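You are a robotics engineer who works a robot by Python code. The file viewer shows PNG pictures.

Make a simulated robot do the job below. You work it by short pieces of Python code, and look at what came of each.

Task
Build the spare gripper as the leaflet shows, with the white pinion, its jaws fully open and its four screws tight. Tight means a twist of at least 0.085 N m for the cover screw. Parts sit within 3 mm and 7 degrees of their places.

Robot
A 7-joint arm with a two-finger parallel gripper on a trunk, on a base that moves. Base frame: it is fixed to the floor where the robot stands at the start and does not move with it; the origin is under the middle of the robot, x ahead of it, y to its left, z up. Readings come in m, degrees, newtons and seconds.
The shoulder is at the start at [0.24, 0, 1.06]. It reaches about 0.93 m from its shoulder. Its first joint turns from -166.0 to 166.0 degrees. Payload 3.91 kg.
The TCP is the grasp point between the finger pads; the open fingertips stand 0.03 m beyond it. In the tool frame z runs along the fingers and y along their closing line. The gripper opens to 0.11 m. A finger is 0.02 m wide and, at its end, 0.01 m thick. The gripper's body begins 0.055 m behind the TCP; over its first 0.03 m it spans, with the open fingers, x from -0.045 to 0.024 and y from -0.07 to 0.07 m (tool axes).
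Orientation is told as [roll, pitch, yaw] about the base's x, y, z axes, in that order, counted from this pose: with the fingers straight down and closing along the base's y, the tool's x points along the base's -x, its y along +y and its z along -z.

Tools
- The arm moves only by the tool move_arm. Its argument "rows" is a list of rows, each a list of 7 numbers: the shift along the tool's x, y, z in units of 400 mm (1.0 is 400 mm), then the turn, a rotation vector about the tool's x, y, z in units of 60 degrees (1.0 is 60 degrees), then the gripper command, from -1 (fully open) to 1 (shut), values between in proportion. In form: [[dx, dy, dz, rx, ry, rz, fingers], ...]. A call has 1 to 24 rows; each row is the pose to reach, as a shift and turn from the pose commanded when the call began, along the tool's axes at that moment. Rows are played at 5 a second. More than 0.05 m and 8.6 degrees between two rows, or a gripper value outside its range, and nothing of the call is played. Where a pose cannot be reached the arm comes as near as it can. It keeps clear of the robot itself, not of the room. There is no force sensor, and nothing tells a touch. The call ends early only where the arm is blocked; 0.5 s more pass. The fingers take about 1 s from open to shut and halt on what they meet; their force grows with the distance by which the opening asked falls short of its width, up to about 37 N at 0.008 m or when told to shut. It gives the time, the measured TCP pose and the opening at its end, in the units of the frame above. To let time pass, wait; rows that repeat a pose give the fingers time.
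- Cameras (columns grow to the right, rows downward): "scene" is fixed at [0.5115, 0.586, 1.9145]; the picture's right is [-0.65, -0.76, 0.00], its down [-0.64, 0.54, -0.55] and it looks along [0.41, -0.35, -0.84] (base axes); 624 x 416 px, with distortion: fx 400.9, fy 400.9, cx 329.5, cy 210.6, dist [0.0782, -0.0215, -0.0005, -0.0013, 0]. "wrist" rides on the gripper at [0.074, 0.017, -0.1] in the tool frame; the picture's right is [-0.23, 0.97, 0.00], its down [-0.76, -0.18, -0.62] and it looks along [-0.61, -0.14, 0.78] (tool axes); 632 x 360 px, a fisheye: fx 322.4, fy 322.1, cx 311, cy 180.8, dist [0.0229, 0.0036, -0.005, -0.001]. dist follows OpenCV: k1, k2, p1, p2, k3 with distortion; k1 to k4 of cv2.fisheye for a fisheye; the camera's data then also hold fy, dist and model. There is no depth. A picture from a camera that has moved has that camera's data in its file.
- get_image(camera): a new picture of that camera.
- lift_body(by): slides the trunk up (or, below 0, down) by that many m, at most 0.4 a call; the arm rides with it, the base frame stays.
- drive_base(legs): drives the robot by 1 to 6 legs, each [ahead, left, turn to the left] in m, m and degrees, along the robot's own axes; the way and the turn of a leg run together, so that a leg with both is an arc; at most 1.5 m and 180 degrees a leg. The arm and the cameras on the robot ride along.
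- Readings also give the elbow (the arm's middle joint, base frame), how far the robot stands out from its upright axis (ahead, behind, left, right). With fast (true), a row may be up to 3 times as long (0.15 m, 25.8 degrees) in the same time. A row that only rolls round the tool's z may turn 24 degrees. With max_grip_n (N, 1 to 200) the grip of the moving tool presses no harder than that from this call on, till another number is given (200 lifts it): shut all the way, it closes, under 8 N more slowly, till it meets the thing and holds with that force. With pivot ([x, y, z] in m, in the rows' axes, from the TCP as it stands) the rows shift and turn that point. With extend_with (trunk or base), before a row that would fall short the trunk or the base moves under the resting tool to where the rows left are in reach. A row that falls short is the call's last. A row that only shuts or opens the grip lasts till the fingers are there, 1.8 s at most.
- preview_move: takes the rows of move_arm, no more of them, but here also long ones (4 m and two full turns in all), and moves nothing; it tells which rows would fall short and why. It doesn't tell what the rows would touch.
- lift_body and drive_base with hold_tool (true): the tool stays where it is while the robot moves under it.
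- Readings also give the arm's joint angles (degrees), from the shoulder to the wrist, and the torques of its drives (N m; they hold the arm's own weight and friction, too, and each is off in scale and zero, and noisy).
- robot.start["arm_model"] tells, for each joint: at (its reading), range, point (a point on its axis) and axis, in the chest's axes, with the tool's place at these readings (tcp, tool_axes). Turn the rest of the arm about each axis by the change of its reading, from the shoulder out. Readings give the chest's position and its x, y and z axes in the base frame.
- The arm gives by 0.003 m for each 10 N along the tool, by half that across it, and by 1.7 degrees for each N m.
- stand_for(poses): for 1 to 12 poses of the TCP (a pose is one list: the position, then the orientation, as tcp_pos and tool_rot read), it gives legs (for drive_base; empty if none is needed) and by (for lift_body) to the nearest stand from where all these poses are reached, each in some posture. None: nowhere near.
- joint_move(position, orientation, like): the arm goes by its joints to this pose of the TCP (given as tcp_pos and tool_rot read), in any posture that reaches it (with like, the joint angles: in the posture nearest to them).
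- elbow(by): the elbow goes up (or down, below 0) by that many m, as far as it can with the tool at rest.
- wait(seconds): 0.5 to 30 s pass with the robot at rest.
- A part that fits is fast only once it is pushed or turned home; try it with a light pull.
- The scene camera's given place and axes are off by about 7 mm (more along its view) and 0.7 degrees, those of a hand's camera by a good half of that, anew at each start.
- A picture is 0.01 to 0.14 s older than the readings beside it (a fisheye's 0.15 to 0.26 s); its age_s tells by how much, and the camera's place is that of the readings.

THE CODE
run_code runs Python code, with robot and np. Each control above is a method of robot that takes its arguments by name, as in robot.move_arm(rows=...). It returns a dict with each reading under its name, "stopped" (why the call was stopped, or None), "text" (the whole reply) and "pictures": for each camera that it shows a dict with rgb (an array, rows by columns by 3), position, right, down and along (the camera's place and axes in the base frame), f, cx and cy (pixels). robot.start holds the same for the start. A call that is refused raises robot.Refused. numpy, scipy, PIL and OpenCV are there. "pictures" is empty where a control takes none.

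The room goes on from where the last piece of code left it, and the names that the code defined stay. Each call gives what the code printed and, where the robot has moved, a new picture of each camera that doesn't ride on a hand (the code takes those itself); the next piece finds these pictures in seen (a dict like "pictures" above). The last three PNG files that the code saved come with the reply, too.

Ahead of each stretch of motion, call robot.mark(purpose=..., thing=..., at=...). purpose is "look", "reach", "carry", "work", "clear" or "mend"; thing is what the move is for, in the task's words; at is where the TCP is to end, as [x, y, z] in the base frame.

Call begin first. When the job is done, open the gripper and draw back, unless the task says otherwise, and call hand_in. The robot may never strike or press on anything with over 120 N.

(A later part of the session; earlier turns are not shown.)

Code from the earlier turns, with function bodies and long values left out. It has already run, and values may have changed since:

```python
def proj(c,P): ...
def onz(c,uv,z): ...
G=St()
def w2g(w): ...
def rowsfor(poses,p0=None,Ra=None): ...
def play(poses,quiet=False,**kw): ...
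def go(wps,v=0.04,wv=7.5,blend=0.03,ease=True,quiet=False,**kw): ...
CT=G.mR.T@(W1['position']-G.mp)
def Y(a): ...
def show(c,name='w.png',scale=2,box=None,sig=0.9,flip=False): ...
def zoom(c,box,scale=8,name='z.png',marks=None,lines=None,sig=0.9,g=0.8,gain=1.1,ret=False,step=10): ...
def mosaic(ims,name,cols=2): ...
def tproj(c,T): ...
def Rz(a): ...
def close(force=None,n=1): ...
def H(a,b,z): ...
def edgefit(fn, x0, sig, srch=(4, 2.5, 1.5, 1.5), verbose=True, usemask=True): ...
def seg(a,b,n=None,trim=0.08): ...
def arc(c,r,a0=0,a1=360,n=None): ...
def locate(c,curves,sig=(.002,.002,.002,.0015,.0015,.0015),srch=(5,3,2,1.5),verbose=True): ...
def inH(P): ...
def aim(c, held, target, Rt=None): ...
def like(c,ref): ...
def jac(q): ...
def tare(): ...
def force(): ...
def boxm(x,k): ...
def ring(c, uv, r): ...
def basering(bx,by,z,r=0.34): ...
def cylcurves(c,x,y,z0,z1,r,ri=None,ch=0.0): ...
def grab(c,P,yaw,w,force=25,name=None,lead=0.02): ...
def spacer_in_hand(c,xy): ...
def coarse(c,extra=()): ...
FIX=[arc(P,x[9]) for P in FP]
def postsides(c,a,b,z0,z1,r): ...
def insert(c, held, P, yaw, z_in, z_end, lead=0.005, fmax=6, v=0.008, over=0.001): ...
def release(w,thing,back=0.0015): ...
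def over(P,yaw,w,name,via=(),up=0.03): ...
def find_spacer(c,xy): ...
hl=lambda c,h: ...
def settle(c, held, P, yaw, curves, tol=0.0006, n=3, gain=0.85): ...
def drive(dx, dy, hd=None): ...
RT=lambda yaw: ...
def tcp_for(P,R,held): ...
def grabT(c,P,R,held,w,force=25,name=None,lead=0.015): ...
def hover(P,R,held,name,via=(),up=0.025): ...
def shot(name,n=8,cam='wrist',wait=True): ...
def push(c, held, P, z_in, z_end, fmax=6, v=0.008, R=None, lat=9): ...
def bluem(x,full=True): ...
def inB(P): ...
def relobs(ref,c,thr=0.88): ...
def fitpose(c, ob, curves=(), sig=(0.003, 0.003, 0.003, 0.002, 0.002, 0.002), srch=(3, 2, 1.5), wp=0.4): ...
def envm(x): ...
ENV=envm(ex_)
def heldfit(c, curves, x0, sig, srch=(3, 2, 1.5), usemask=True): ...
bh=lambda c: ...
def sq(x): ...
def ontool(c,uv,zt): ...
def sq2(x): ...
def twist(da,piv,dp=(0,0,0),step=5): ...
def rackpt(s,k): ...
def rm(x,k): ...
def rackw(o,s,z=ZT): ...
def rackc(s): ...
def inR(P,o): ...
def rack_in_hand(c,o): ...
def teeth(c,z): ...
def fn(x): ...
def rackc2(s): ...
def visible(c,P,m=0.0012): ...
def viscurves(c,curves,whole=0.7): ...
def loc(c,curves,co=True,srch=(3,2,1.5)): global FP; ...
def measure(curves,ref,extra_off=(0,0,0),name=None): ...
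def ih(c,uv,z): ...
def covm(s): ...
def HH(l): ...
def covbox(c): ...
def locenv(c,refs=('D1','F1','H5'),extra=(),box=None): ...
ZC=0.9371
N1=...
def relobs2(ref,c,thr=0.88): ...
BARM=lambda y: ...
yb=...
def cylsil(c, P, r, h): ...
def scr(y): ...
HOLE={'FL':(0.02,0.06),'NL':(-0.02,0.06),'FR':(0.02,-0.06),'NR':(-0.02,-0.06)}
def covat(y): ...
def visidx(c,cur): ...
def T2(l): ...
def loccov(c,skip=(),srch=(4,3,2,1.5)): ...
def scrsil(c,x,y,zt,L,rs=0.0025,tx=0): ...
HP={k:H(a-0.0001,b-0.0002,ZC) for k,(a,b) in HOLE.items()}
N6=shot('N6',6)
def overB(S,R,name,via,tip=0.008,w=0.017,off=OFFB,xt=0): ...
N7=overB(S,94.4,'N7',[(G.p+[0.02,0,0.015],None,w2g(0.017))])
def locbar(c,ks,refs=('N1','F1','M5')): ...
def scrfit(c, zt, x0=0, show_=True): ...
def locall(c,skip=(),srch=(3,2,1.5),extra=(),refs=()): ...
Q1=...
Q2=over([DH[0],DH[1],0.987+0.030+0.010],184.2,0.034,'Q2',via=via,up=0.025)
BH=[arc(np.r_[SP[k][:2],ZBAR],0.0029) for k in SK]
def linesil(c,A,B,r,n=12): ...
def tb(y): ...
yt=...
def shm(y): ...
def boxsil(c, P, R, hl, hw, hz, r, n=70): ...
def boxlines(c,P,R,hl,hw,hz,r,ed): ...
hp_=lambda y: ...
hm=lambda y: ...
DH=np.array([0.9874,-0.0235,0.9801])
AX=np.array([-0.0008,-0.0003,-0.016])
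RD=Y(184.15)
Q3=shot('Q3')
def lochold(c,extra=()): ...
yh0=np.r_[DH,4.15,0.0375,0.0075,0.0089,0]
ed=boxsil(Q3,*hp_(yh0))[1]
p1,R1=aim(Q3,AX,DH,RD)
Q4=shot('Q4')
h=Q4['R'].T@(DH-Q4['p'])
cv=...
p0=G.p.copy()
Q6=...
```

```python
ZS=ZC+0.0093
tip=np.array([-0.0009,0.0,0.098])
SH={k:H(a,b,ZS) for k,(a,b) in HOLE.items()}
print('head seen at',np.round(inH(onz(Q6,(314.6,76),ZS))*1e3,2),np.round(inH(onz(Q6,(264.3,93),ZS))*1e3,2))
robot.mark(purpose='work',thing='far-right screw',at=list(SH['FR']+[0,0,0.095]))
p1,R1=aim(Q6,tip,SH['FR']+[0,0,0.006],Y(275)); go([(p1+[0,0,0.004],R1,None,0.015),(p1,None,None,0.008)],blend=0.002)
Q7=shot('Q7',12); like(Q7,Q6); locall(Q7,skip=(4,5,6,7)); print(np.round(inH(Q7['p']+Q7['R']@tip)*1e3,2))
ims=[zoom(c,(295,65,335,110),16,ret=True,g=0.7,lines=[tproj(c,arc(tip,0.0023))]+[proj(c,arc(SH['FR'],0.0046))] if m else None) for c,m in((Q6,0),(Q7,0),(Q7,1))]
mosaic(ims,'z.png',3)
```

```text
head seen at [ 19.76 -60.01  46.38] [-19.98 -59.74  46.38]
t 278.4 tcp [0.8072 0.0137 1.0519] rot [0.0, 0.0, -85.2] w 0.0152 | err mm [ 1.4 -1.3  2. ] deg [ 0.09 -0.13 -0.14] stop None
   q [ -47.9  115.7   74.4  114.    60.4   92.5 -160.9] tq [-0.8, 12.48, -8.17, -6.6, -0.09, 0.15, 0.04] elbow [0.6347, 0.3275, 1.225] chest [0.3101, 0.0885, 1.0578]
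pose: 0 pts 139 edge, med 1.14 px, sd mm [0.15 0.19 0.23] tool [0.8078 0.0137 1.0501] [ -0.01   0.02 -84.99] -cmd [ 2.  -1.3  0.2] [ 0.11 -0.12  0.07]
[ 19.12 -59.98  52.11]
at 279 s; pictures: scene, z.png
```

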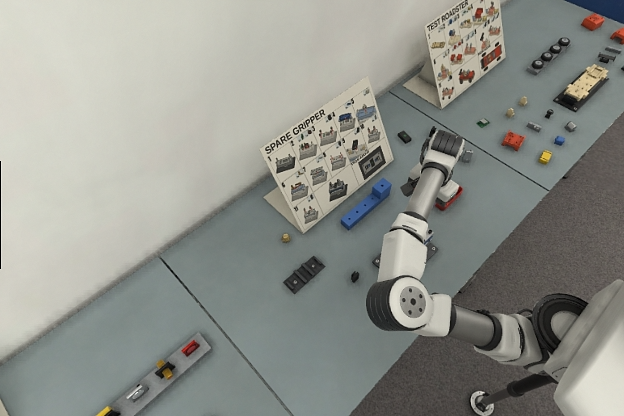

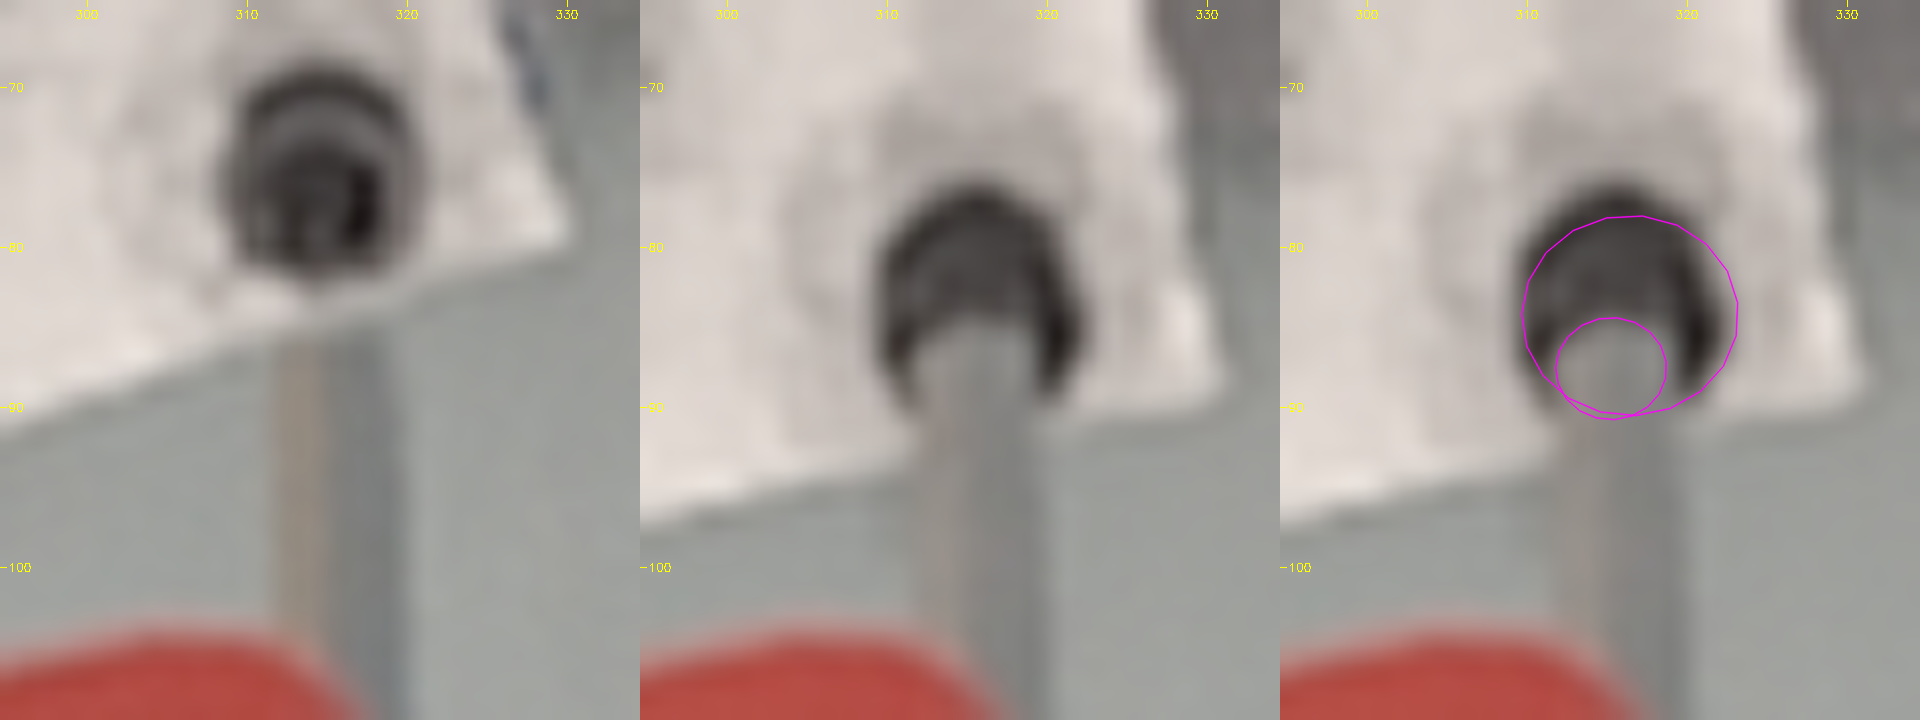

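```python
tare()
p1,R1=aim(Q7,tip,SH['FR']+[-0.0003,0,-0.002],Y(275)); go([(p1+[0,0,0.004],R1,None,0.006),(p1,None,None,0.003)],blend=0.001); force()
Q8=shot('Q8',12); like(Q8,Q7); locall(Q8,skip=(4,5,6,7)); print(np.round(inH(Q8['p']+Q8['R']@tip)*1e3,2))
def tipview(cs,name='z.png',P=None):
    mosaic([zoom(c,(297,68,335,108),14,ret=True,g=0.65,lines=None if P is None else [proj(c,arc(P,0.0046))]) for c in cs],name,min(3,len(cs)))
tipview([Q7,Q8])
```

```text
t 280.1 tcp [0.8082 0.0127 1.044 ] rot [-0.1, 0.0, -85.2] w 0.0152 | err mm [ 1.8 -2.4  1.8] deg [ 0.1  -0.02 -0.13] stop None
   q [ -47.8  115.2   75.4  114.5   61.2   91.7 -160.9] tq [-0.36, 13.24, -7.8, -6.8, -0.1, 0.26, 0.01] elbow [0.6334, 0.3316, 1.2211] chest [0.3101, 0.0884, 1.0579]
   push N [-0.   0.  -0.3] dtq [ 0.37  0.38  0.38 -0.02  0.01  0.05 -0.03]
pose: 0 pts 140 edge, med 1.32 px, sd mm [0.14 0.18 0.21] tool [0.809  0.0142 1.0426] [  0.23   0.09 -84.93] -cmd [ 2.6 -0.9  0.4] [ 0.21 -0.34  0.14]
[ 20.74 -59.45  44.56]
at 281 s; pictures: scene, z.png
```

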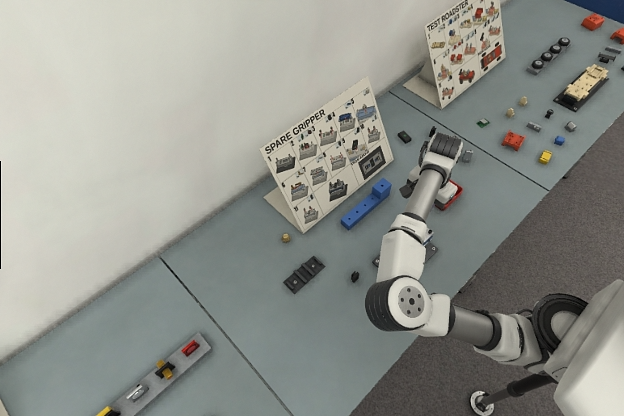

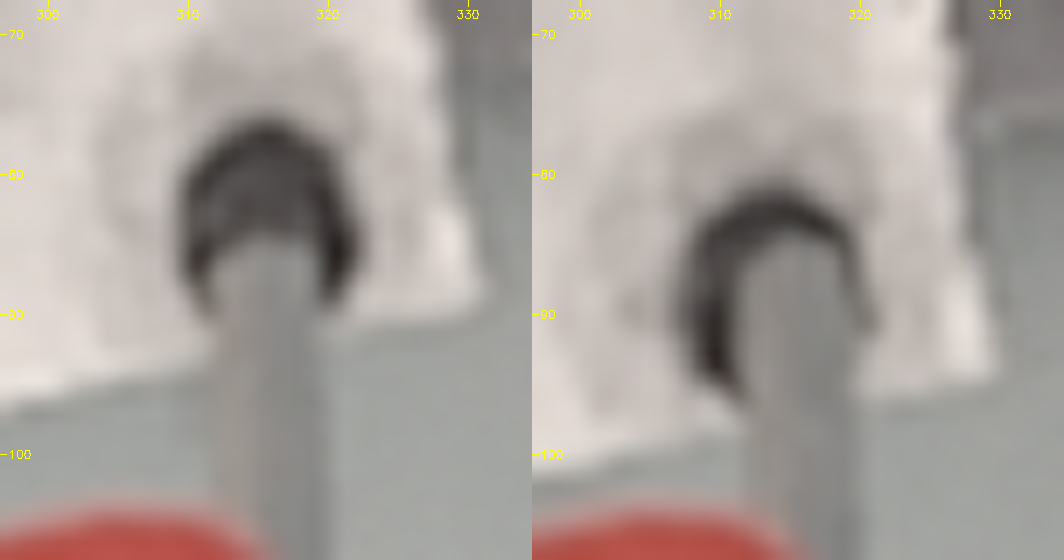

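```python
go([(G.p+[-0.0007,-0.0003,-0.0003],None,None,0.002),(G.p+[-0.0007,-0.0003,-0.002],None,None,0.002)],blend=0.0005); force()
Q9=shot('Q9',12); like(Q9,Q7); locall(Q9,skip=(4,5,6,7)); print(np.round(inH(Q9['p']+Q9['R']@tip)*1e3,2))
tipview([Q7,Q8,Q9])
```

```text
t 281.4 tcp [0.8066 0.0141 1.0433] rot [0.1, -0.1, -85.2] w 0.0152 | err mm [ 0.9 -0.7  3.1] deg [ 0.02 -0.23 -0.13] stop None
   q [ -47.9  115.3   75.3  114.9   61.2   91.5 -161.1] tq [-0.14, 11.72, -6.23, -5.93, -0.2, 0.18, 0.06] elbow [0.6324, 0.3291, 1.2193] chest [0.31, 0.0885, 1.058]
   push N [-0.2 -0.6 -5.9] dtq [ 0.59 -1.14  1.95  0.85 -0.09 -0.03  0.02]
pose: 0 pts 137 edge, med 0.27 px, sd mm [0.14 0.18 0.21] tool [0.8076 0.0138 1.0419] [  0.21   0.07 -84.92] -cmd [ 1.9 -1.   1.7] [ 0.2  -0.33  0.15]
[ 19.29 -59.82  43.88]
at 282 s; pictures: scene, z.png
```

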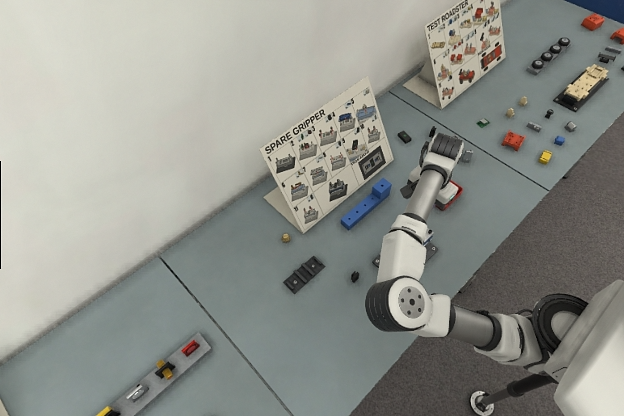

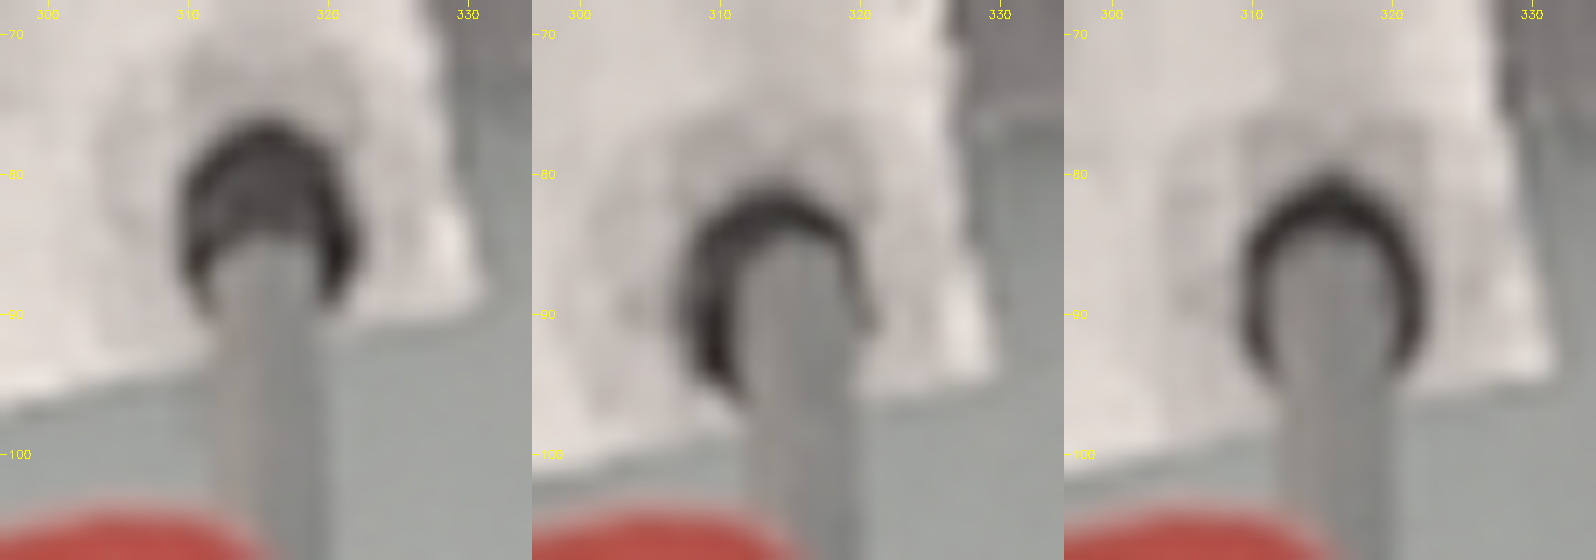

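```python
def rollposes(da,dz=0,step=22,p=None,R=None,dxy=(0,0)):
    p=G.p if p is None else p; R=G.R if R is None else R
    T=abs(da)/step; a=min(1.5,T); n=max(1,int(np.ceil(T+a))); out=[]
    for k in range(1,n+1):
        t=k/n*(T+a); s=(t*t/(2*a) if t<a else T-(T+a-t)**2/(2*a) if t>T else t-a/2)/T
        out.append((p+np.array([dxy[0],dxy[1],dz])*s,Rz(da*s)@R,G.g))
    return out
def state(name,ref,P=None):
    c=shot(name,10); like(c,ref); locall(c,skip=(4,5,6,7),srch=(4,3,2,1.5)); print('  tip',np.round(inH(c['p']+c['R']@tip)*1e3,2),'w',G.r['grip_width'],'q7',G.q[6],'tq7',G.r['joint torques'][6]); return c
print(robot.preview_move(rows=rowsfor(rollposes(-120,-0.0002)))['text'][:300])
play(rollposes(-120,-0.0002),max_grip_n=14); force()
T1=state('T1',Q9)
tipview([Q9,T1]); show(T1,'w.png')
```

```text
every row is in reach
t 283.7 tcp [0.8072 0.0134 1.0424] rot [0.2, 0.3, 154.6] w 0.0154 | err mm [ 1.5 -1.4  2.4] deg [-0.47 -0.22 -0.33] stop None
   q [-45.1 106.2  70.7 115.1  67.1  99.4 -45. ] tq [-1.45, 12.74, -7.39, -4.86, -0.29, 0.52, -0.05] elbow [0.6572, 0.337, 1.1733] chest [0.3089, 0.0884, 1.0616]
   push N [-2.   1.4 -2.5] dtq [-0.72 -0.12  0.79  1.92 -0.18  0.31 -0.09]
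pose: 0 pts 221 edge, med 1.87 px, sd mm [0.12 0.11 0.18] tool [0.8077 0.0129 1.0408] [ -0.14   0.63 154.76] -cmd [ 2.  -1.9  0.8] [-0.3  -0.66 -0.17]
  tip [ 19.22 -59.79  42.75] w 0.0154 q7 -44.9 tq7 0.02
at 284 s; pictures: scene, z.png, w.png
```

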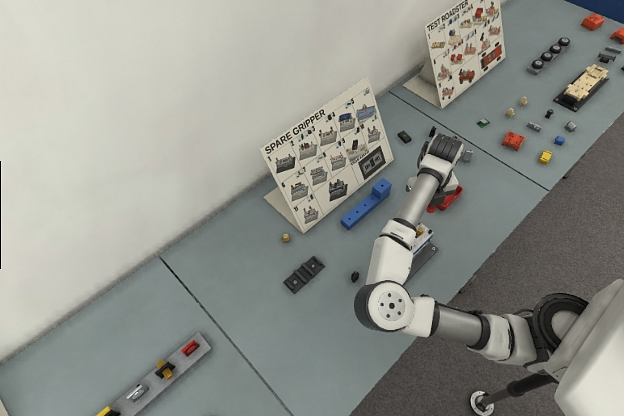

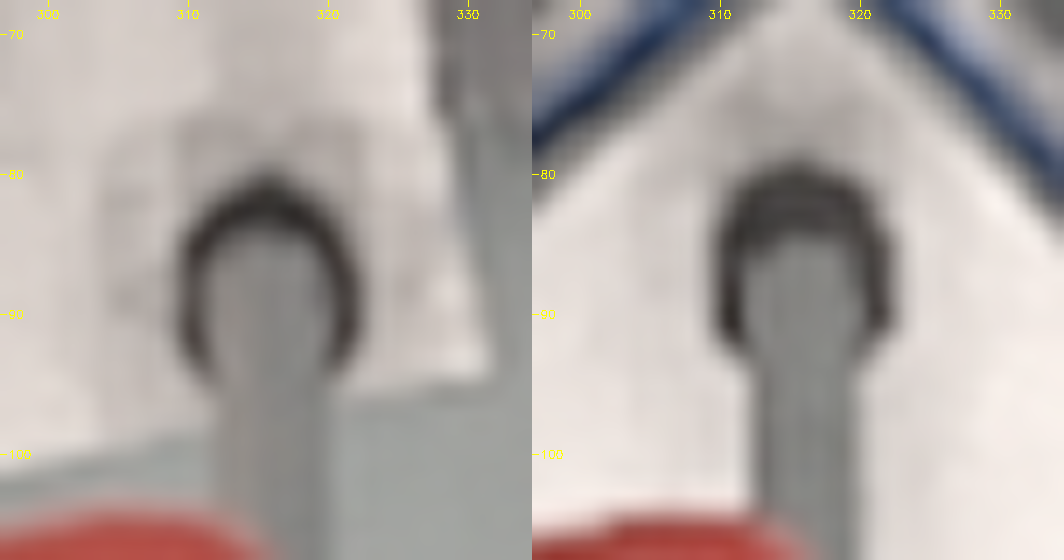

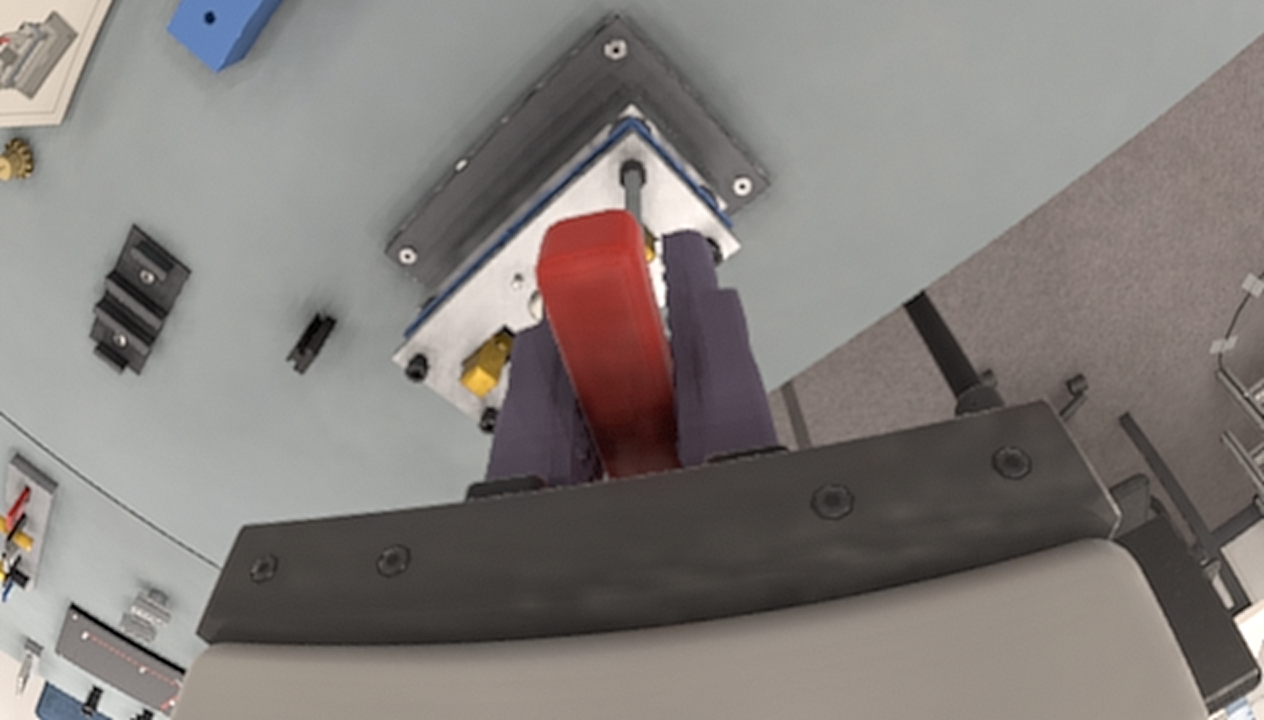

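```python
play(rollposes(-90,-0.0015)); force()
T2=state('T2',T1)
tipview([Q9,T1,T2]); show(T2,'w.png')
```

```text
t 285.7 tcp [0.8074 0.0137 1.041 ] rot [-0.2, 0.1, 64.7] w 0.0154 | err mm [ 1.7 -1.1  2.5] deg [-0.21  0.02 -0.23] stop None
   q [-44.  103.9  69.  114.7  68.3 102.4  44. ] tq [-0.23, 12.77, -6.73, -4.31, -0.32, 0.36, 0.01] elbow [0.666, 0.3304, 1.1546] chest [0.3103, 0.0896, 1.0577]
   push N [-2.3  0.  -4.3] dtq [ 0.5  -0.09  1.45  2.47 -0.21  0.15 -0.03]
pose: 0 pts 245 edge, med 1.24 px, sd mm [0.1  0.1  0.16] tool [0.8071 0.0131 1.0407] [-0.55 -0.34 64.79] -cmd [ 1.4 -1.8  2.2] [ 0.04 -0.49 -0.14]
  tip [ 19.92 -58.93  42.68] w 0.0154 q7 44.1 tq7 0.0
at 286 s; pictures: scene, z.png, w.png
```

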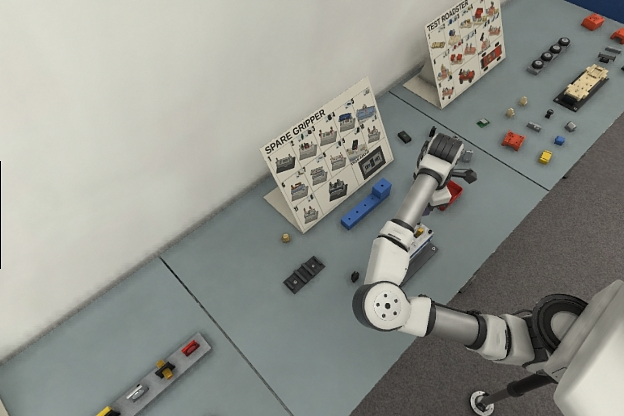

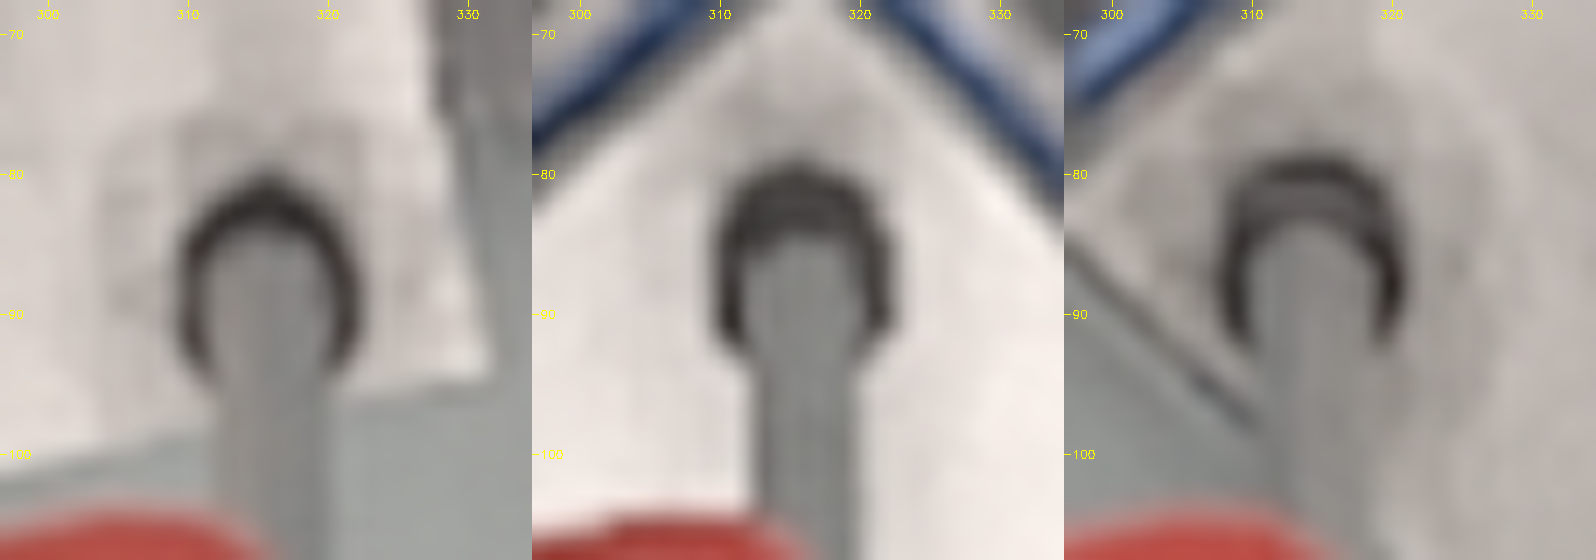

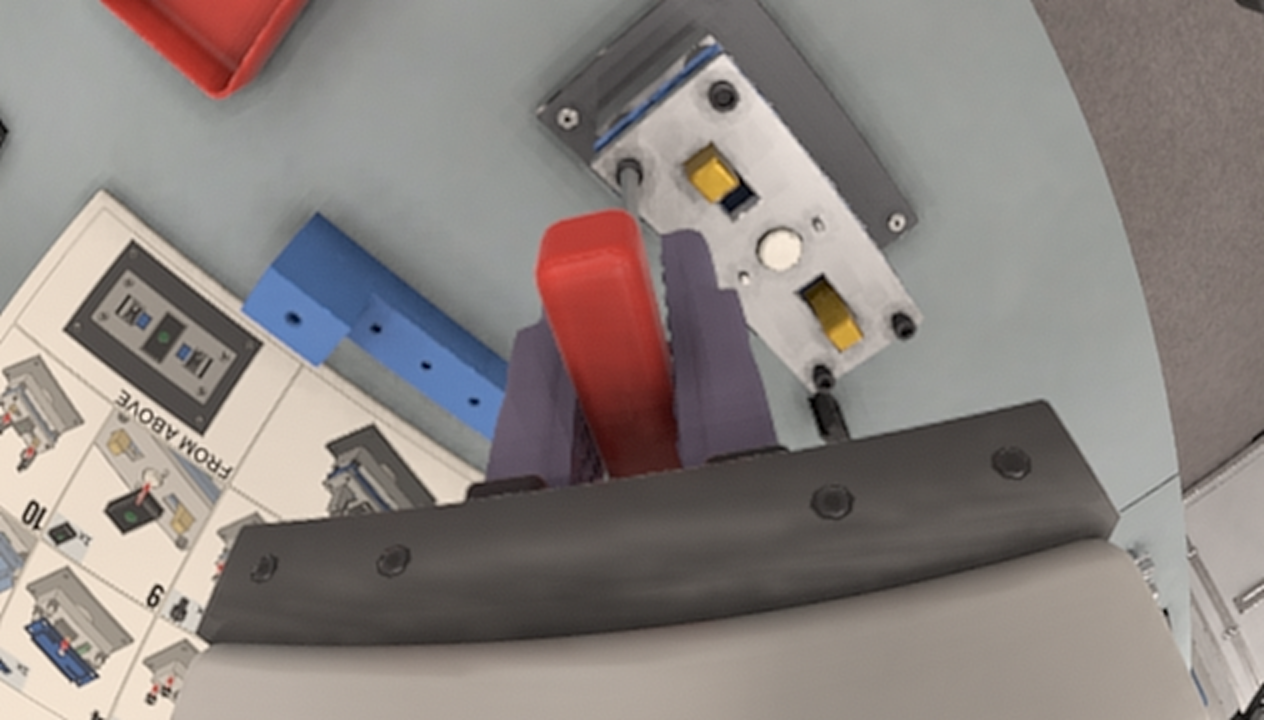

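```python
play(rollposes(-115,-0.0004)); force()
T3=state('T3',T2)
tipview([T1,T2,T3]); show(T3,'w.png')
```

```text
t 287.9 tcp [0.8073 0.0136 1.0405] rot [-0.2, -0.4, -50.5] w 0.0154 | err mm [ 1.6 -1.2  2.4] deg [-0.28 -0.14 -0.43] stop None
   q [-44.4 104.3  69.6 114.8  68.  101.2 159.5] tq [-0.96, 12.53, -6.53, -4.63, -0.14, 0.53, -0.02] elbow [0.6619, 0.3354, 1.1601] chest [0.3104, 0.089, 1.06]
   push N [-1.5  1.2 -4.7] dtq [-0.23 -0.33  1.65  2.15 -0.03  0.32 -0.06]
pose: 0 pts 129 edge, med 0.78 px, sd mm [0.14 0.16 0.22] tool [0.8077 0.0134 1.04  ] [  0.27  -0.32 -50.31] -cmd [ 2.  -1.4  1.9] [ 0.08 -0.45 -0.23]
  tip [ 20.17 -60.33  42.01] w 0.0154 q7 159.6 tq7 0.0
at 288 s; pictures: scene, z.png, w.png
```

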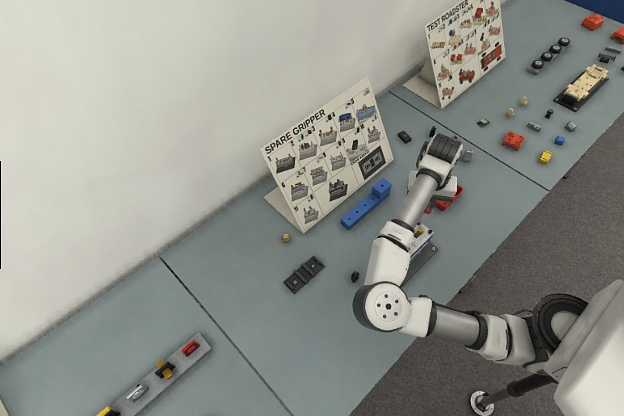

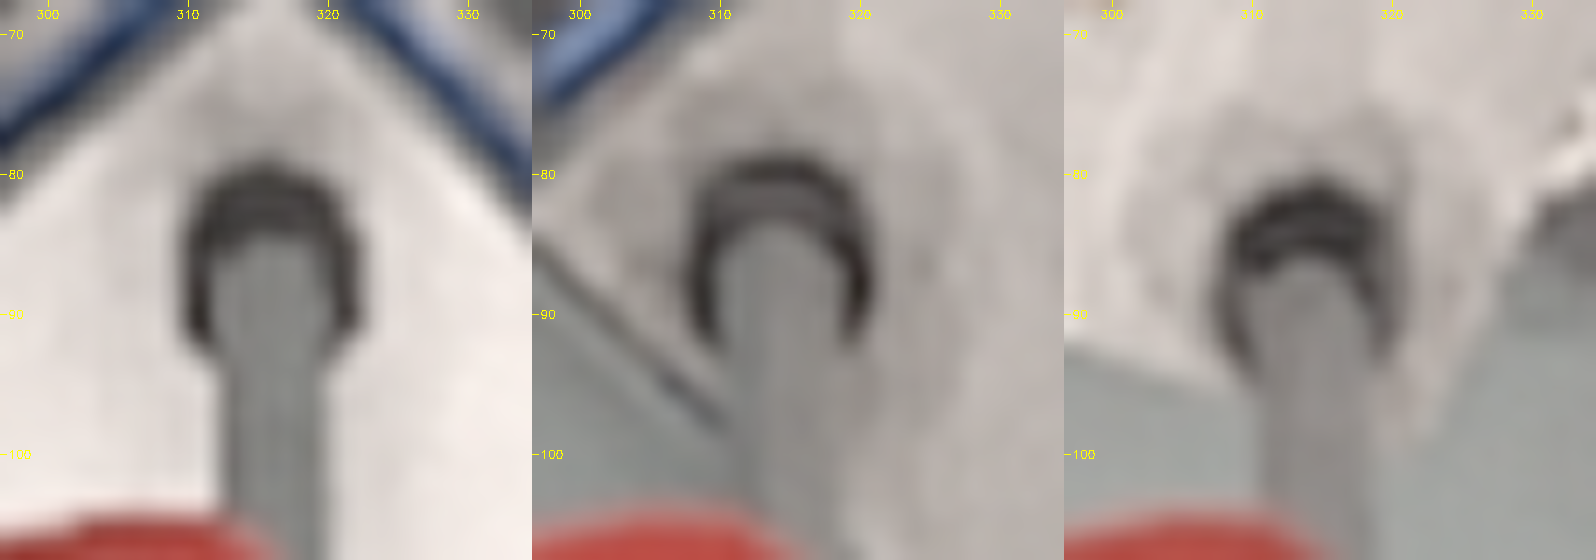

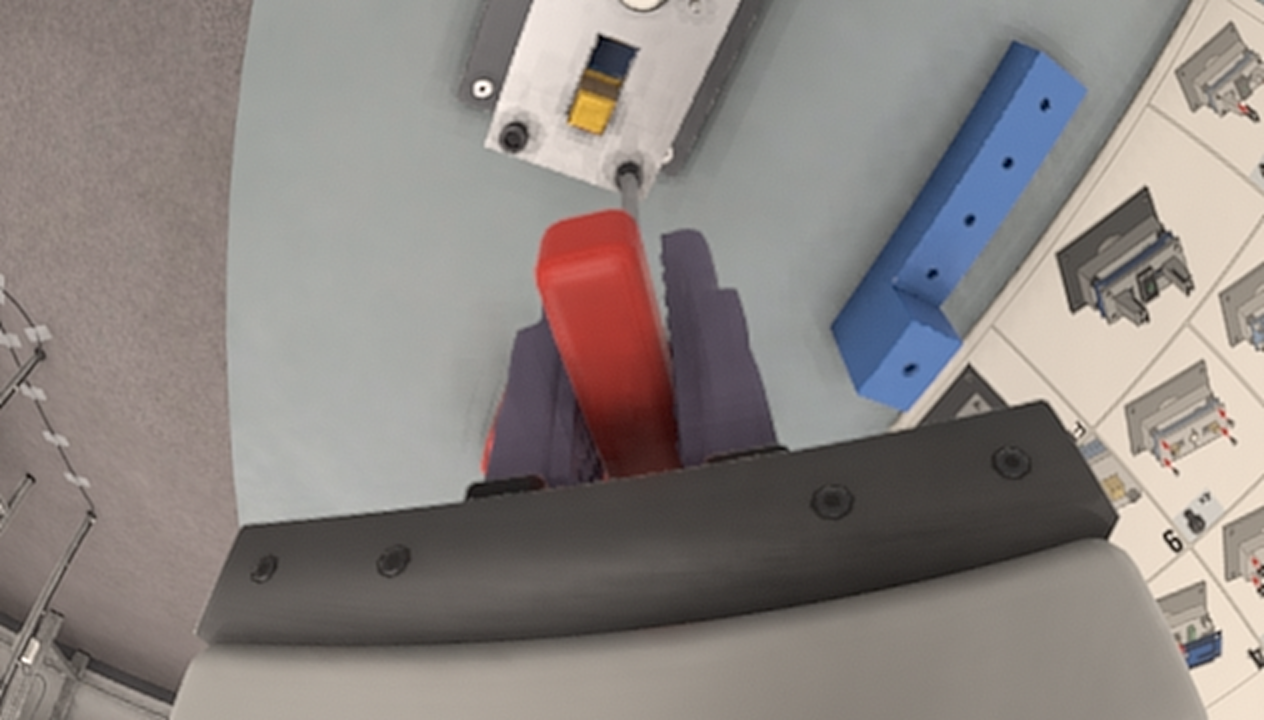

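```python
def tipfit(c):
    a=np.degrees(np.arctan2(CT[1],CT[0])); top=np.array([-0.0009,0,-0.017])
    def m(x):
        t=np.array([x[0],x[1],0.098]); s=np.array([-np.sin(np.radians(a)),np.cos(np.radians(a)),0])*0.00245; u=(top-t)/np.linalg.norm(top-t)
        return [(c,tproj(c,arc(t,0.0022,a-60,a+60,9)))]+[(c,tproj(c,seg(t+k*s,t+k*s+u*0.02,14,0))) for k in(-1,1)]
    x=edgefit(m,tip[:2],[.001,.001],srch=(2,1.5,1.2),verbose=False,usemask=False); c['tipl']=[u for _,u in m(x)]
    return np.array([x[0],x[1],0.098])
print(tipfit(Q7),tipfit(Q8))
def back(da=305,up=0.007,dxy=(0,0)):
    p=G.p+[0,0,up]
    play([(G.p+[0,0,up*0.4],G.R,G.g),(p,G.R,G.g),(p,G.R,G.g)]+rollposes(da,0,23,p,dxy=dxy),quiet=True)
back()
T4=state('T4',Q7); t=tipfit(T4); print(t,np.round(inH(T4['p']+T4['R']@t)*1e3,2))
mosaic([zoom(T4,(297,68,335,108),14,ret=True,g=0.65,lines=l) for l in (None,T4['tipl']+[proj(T4,l) for l in cylsil(T4,SH['FR']-[0,0,0.0015],0.0046,0.006)])],'z.png')
```

```text
[-0.0009  0.0002  0.098 ] [-0.001 -0.     0.098]
pose: 0 pts 154 edge, med 2.01 px, sd mm [0.14 0.18 0.19] tool [0.8081 0.0144 1.0448] [   0.28    0.05 -105.23] -cmd [ 2.4 -0.4 -0.3] [ 0.04 -0.44 -0.16]
  tip [ 19.63 -59.38  46.73] w 0.0154 q7 -141.5 tq7 0.05
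[-0.0017 -0.0009  0.098 ] [ 18.53 -59.83  46.72]
at 293 s; pictures: scene, z.png
```

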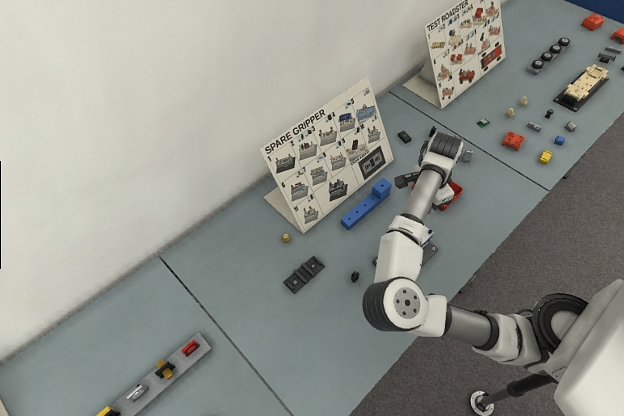

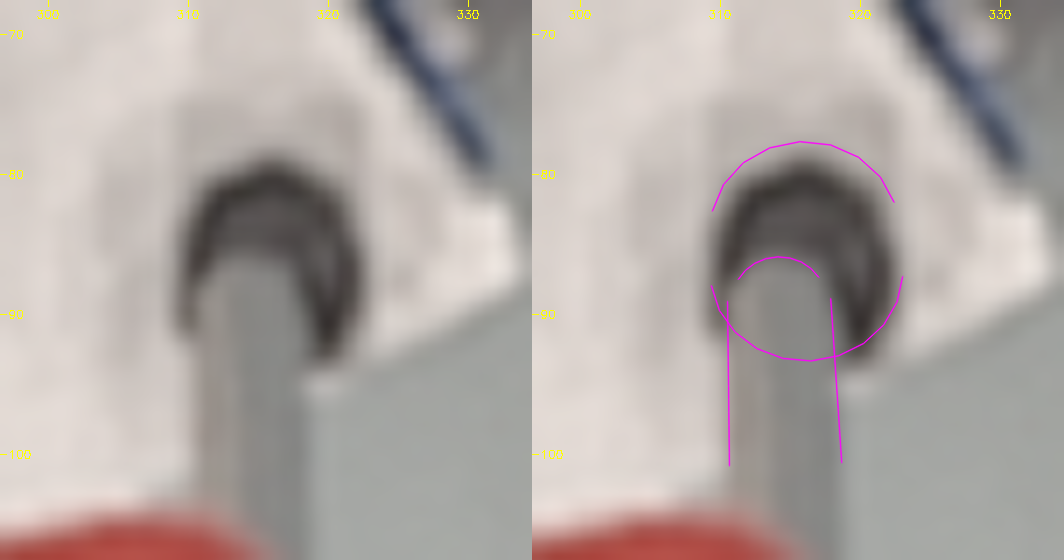

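```python
AXT=np.array([-0.00085,-0.0003,0.098])
def enter(c,t,S,zc,over=0.0013,gain=0.7):
    # S: the screw's axis; zc: height of the tip when it sits in the socket
    h=(c['p']+c['R']@t); d=(S-h)[:2]*gain; tare()
    p=G.p+np.r_[d,0]; gap=h[2]-(zc+0.0035)
    go([(p-[0,0,max(0,gap-0.0012)],None,None,0.004),(p+[0,0,zc-over-h[2]],None,None,0.003)],blend=0.0005,quiet=True); F=force()
    return F,(c['R']@(t-AXT))[:2]
SA={k:H(a-0.0002,b,ZS) for k,(a,b) in HOLE.items()}
F,e=enter(T4,t,SA['FR'],0.9420)
T5=state('T5',T4); tipview([T4,T5]); print(e)
```

```text
push N [-0.6 -0.9 -3.4] dtq [ 0.28  0.02  1.16  1.18 -0.16 -0.2  -0.1 ]
pose: 0 pts 163 edge, med 1.08 px, sd mm [0.13 0.17 0.18] tool [0.8087 0.0142 1.0413] [   0.47    0.09 -105.31] -cmd [ 2.1 -0.6  2.3] [ 0.03 -0.63 -0.24]
  tip [ 20.56 -59.74  43.29] w 0.0154 q7 -141.6 tq7 0.02
[-0.0008 -0.0007]
at 294 s; pictures: scene, z.png
```

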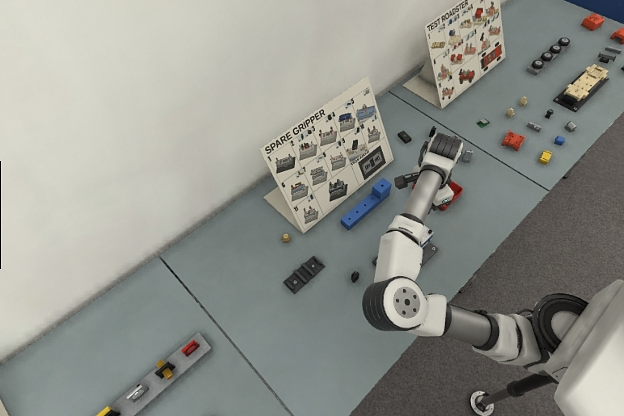

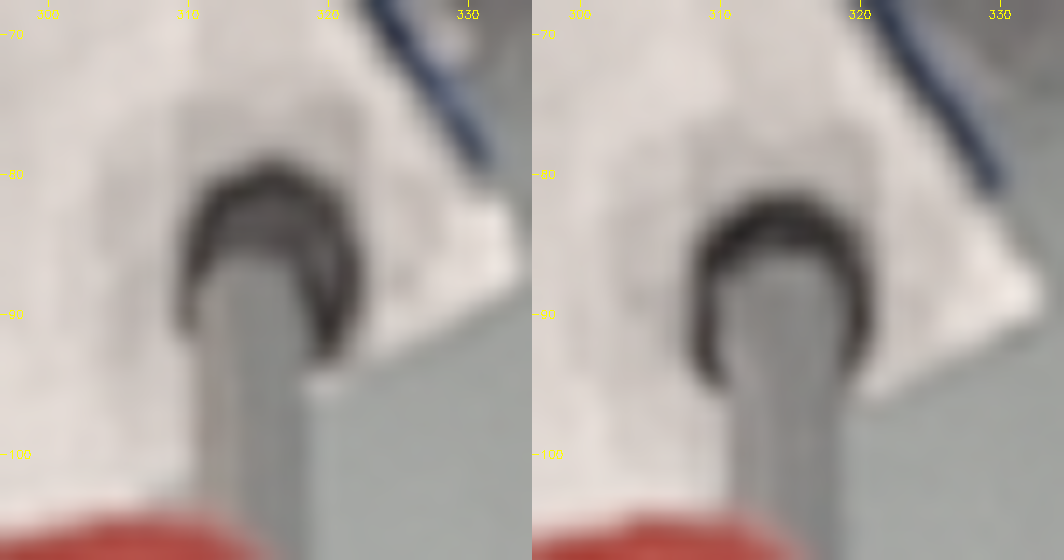

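```python
LT=0.0955
def tipfit(c):
    a=np.degrees(np.arctan2(CT[1],CT[0])); top=np.array([-0.0009,0,-0.017])
    def m(x):
        t=np.array([x[0],x[1],LT]); s=np.array([-np.sin(np.radians(a)),np.cos(np.radians(a)),0])*0.00245; u=(top-t)/np.linalg.norm(top-t)
        return [(c,tproj(c,arc(t,0.0022,a-60,a+60,9)))]+[(c,tproj(c,seg(t+k*s,t+k*s+u*0.02,14,0))) for k in(-1,1)]
    x=edgefit(m,[-0.0006,-0.0003],[.001,.001],srch=(2,1.5,1.2),verbose=False,usemask=False); c['tipl']=[u for _,u in m(x)]
    return np.array([x[0],x[1],LT])
AXT=np.array([-0.00085,-0.0003,LT]); tip=AXT.copy()
for k in ('Q7','Q8','Q9','T1','T2','T3','T4','T5'):
    c=globals()[k]; t=tipfit(c); print(k,np.round(t*1e3,2),np.round(inH(c['p']+c['R']@t)*1e3,2),'axis',np.round(inH(c['p']+c['R']@AXT)*1e3,2)[:2])
mosaic([zoom(c,b,14,ret=True,g=0.5,sig=0.7) for c,b in ((N1,(285,52,315,82)),(N7,(287,52,317,82)),(N6,(299,110,329,140)),(Q1,(383,116,413,146)))],'z.png',4)
```

```text
Q7 [ 0.01  0.35 95.5 ] [ 19.47 -59.07  54.61] axis [ 18.82 -59.93]
Q8 [-0.1   0.19 95.5 ] [ 20.9  -58.65  47.06] axis [ 20.43 -59.41]
Q9 [ 0.09  0.44 95.5 ] [ 19.7  -58.82  46.38] axis [ 18.98 -59.77]
T1 [-0.12  0.51 95.5 ] [ 19.61 -60.61  45.26] axis [ 19.38 -59.54]
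T2 [ 0.73 -0.4  95.5 ] [ 19.43 -60.54  45.17] axis [ 20.13 -59.12]
T3 [-0.98 -0.92 95.5 ] [ 19.44 -60.92  44.5 ] axis [ 19.88 -60.46]
T4 [-0.81 -0.72 95.5 ] [ 18.98 -59.05  49.22] axis [ 19.36 -59.23]
T5 [-0.54 -0.67 95.5 ] [ 20.03 -59.17  45.79] axis [ 20.27 -59.59]
at 294 s; pictures: z.png
```

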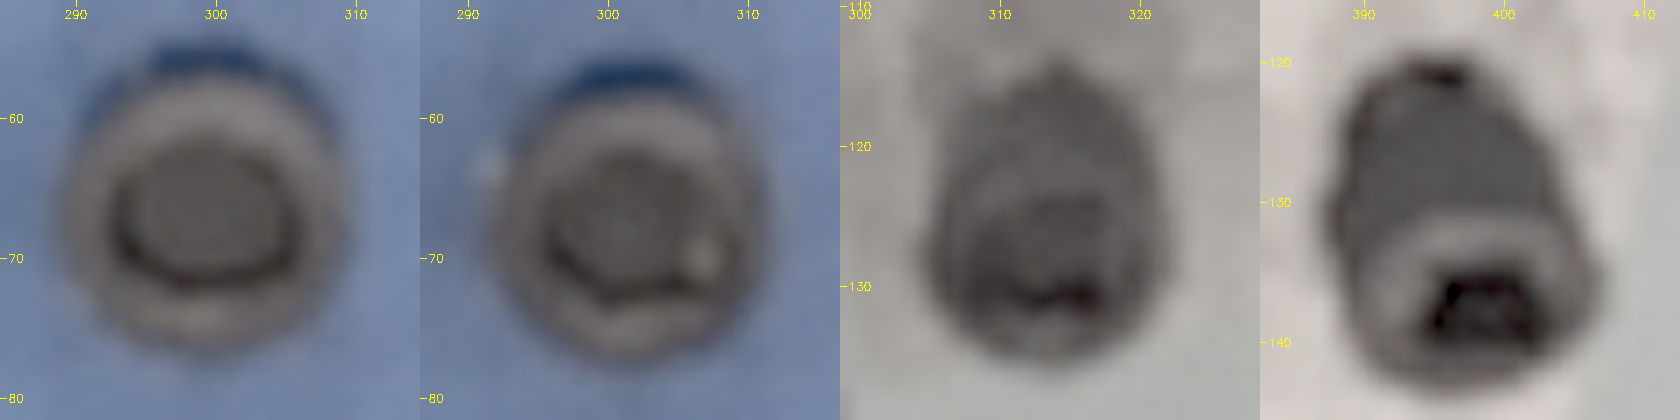

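```python
ex=T5['R'][:,0].copy(); ex[2]=0
ex=np.array([0.23,0.97,0]); d=-(T5['R']@[0.97,0.23,0])*0.0008; d[2]=0; print(d)
p=G.p.copy()
go([(p+[0,0,0.0035],None,None,0.004),(p+d+[0,0,0.0035],None,None,0.002),(p+d+[0,0,-0.001],None,None,0.003)],blend=0.0003,quiet=True); force()
T6=state('T6',T4); tipview([T1,T5,T6])
```

```text
[-0.0004 -0.0007  0.    ]
   push N [ 0.6  1.2 -4.7] dtq [-1.07 -0.69  1.66  0.98  0.21  0.09 -0.02]
pose: 0 pts 157 edge, med 1.21 px, sd mm [0.13 0.17 0.18] tool [0.8082 0.0134 1.0402] [   0.45    0.09 -105.1 ] -cmd [ 2.  -0.6  2.2] [ 0.03 -0.61 -0.03]
  tip [ 19.67 -60.26  44.71] w 0.0154 q7 -141.8 tq7 0.0
at 296 s; pictures: scene, z.png
```

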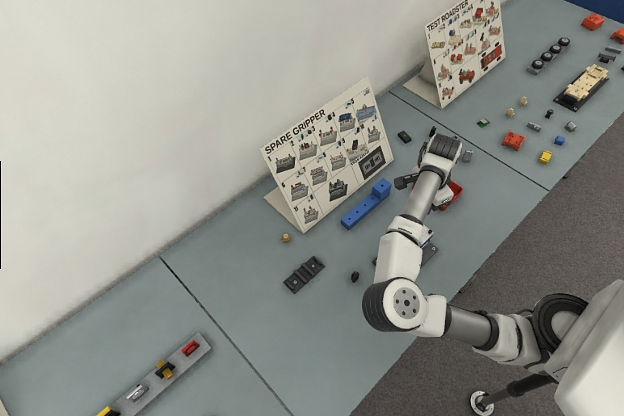

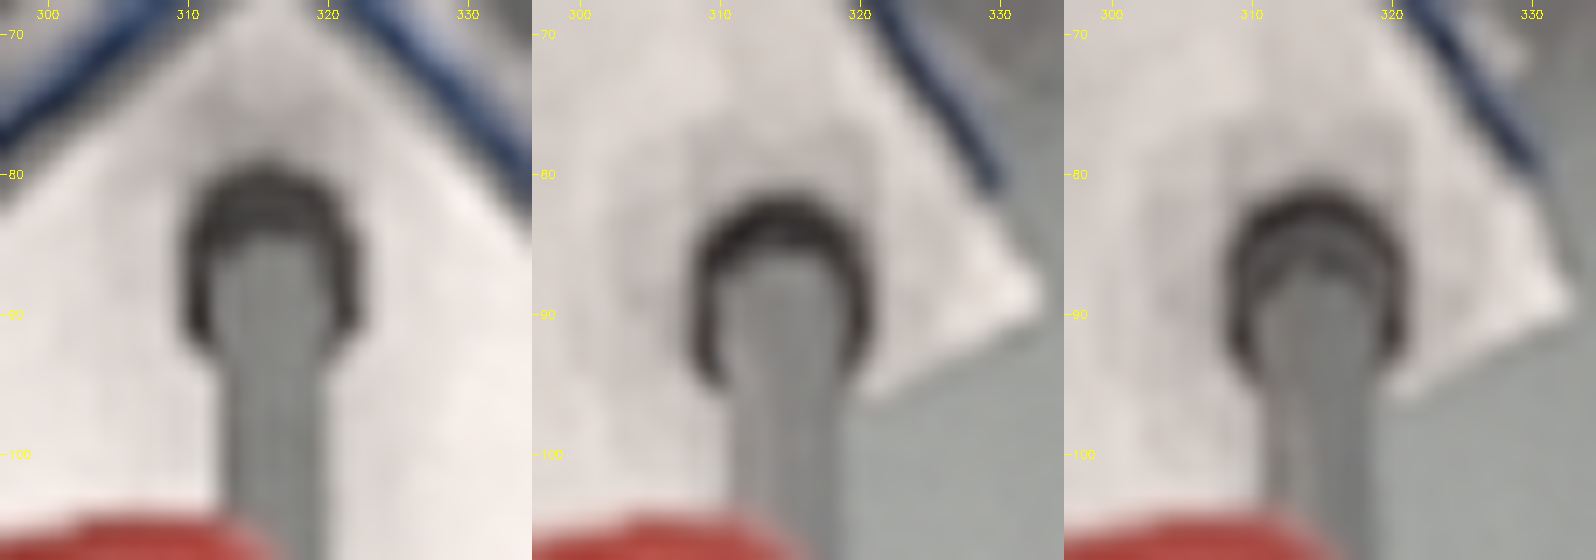

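```python
play(rollposes(-150,-0.0003),quiet=True); force()
T7=state('T7',T1)
if G.r['grip_width']<0.0157:
    play(rollposes(-150,-0.0003),quiet=True); force()
    T8=state('T8',T3); tipview([T6,T7,T8])
```

```text
push N [-1.9  0.9 -4.9] dtq [-0.13 -0.26  1.95  1.77 -0.24  0.26 -0.05]
pose: 0 pts 159 edge, med 1.22 px, sd mm [0.13 0.17 0.27] tool [0.8072 0.0122 1.0392] [ -0.53   0.17 104.78] -cmd [ 1.  -1.9  1.5] [-0.15 -0.46 -0.15]
  tip [ 19.43 -59.83  43.68] w 0.0154 q7 4.3 tq7 0.04
   push N [ 0.7 -1.2  1.3] dtq [ 0.42  1.49 -0.14  0.61  0.2  -0.31 -0.07]
pose: 0 pts 131 edge, med 2.17 px, sd mm [0.14 0.16 0.22] tool [0.8075 0.0134 1.0368] [  0.14  -0.27 -45.17] -cmd [ 1.3 -0.6 -0.7] [ 0.07 -0.31 -0.1 ]
  tip [ 19.56 -60.44  41.23] w 0.0154 q7 153.6 tq7 -0.04
at 301 s; pictures: scene, z.png
```

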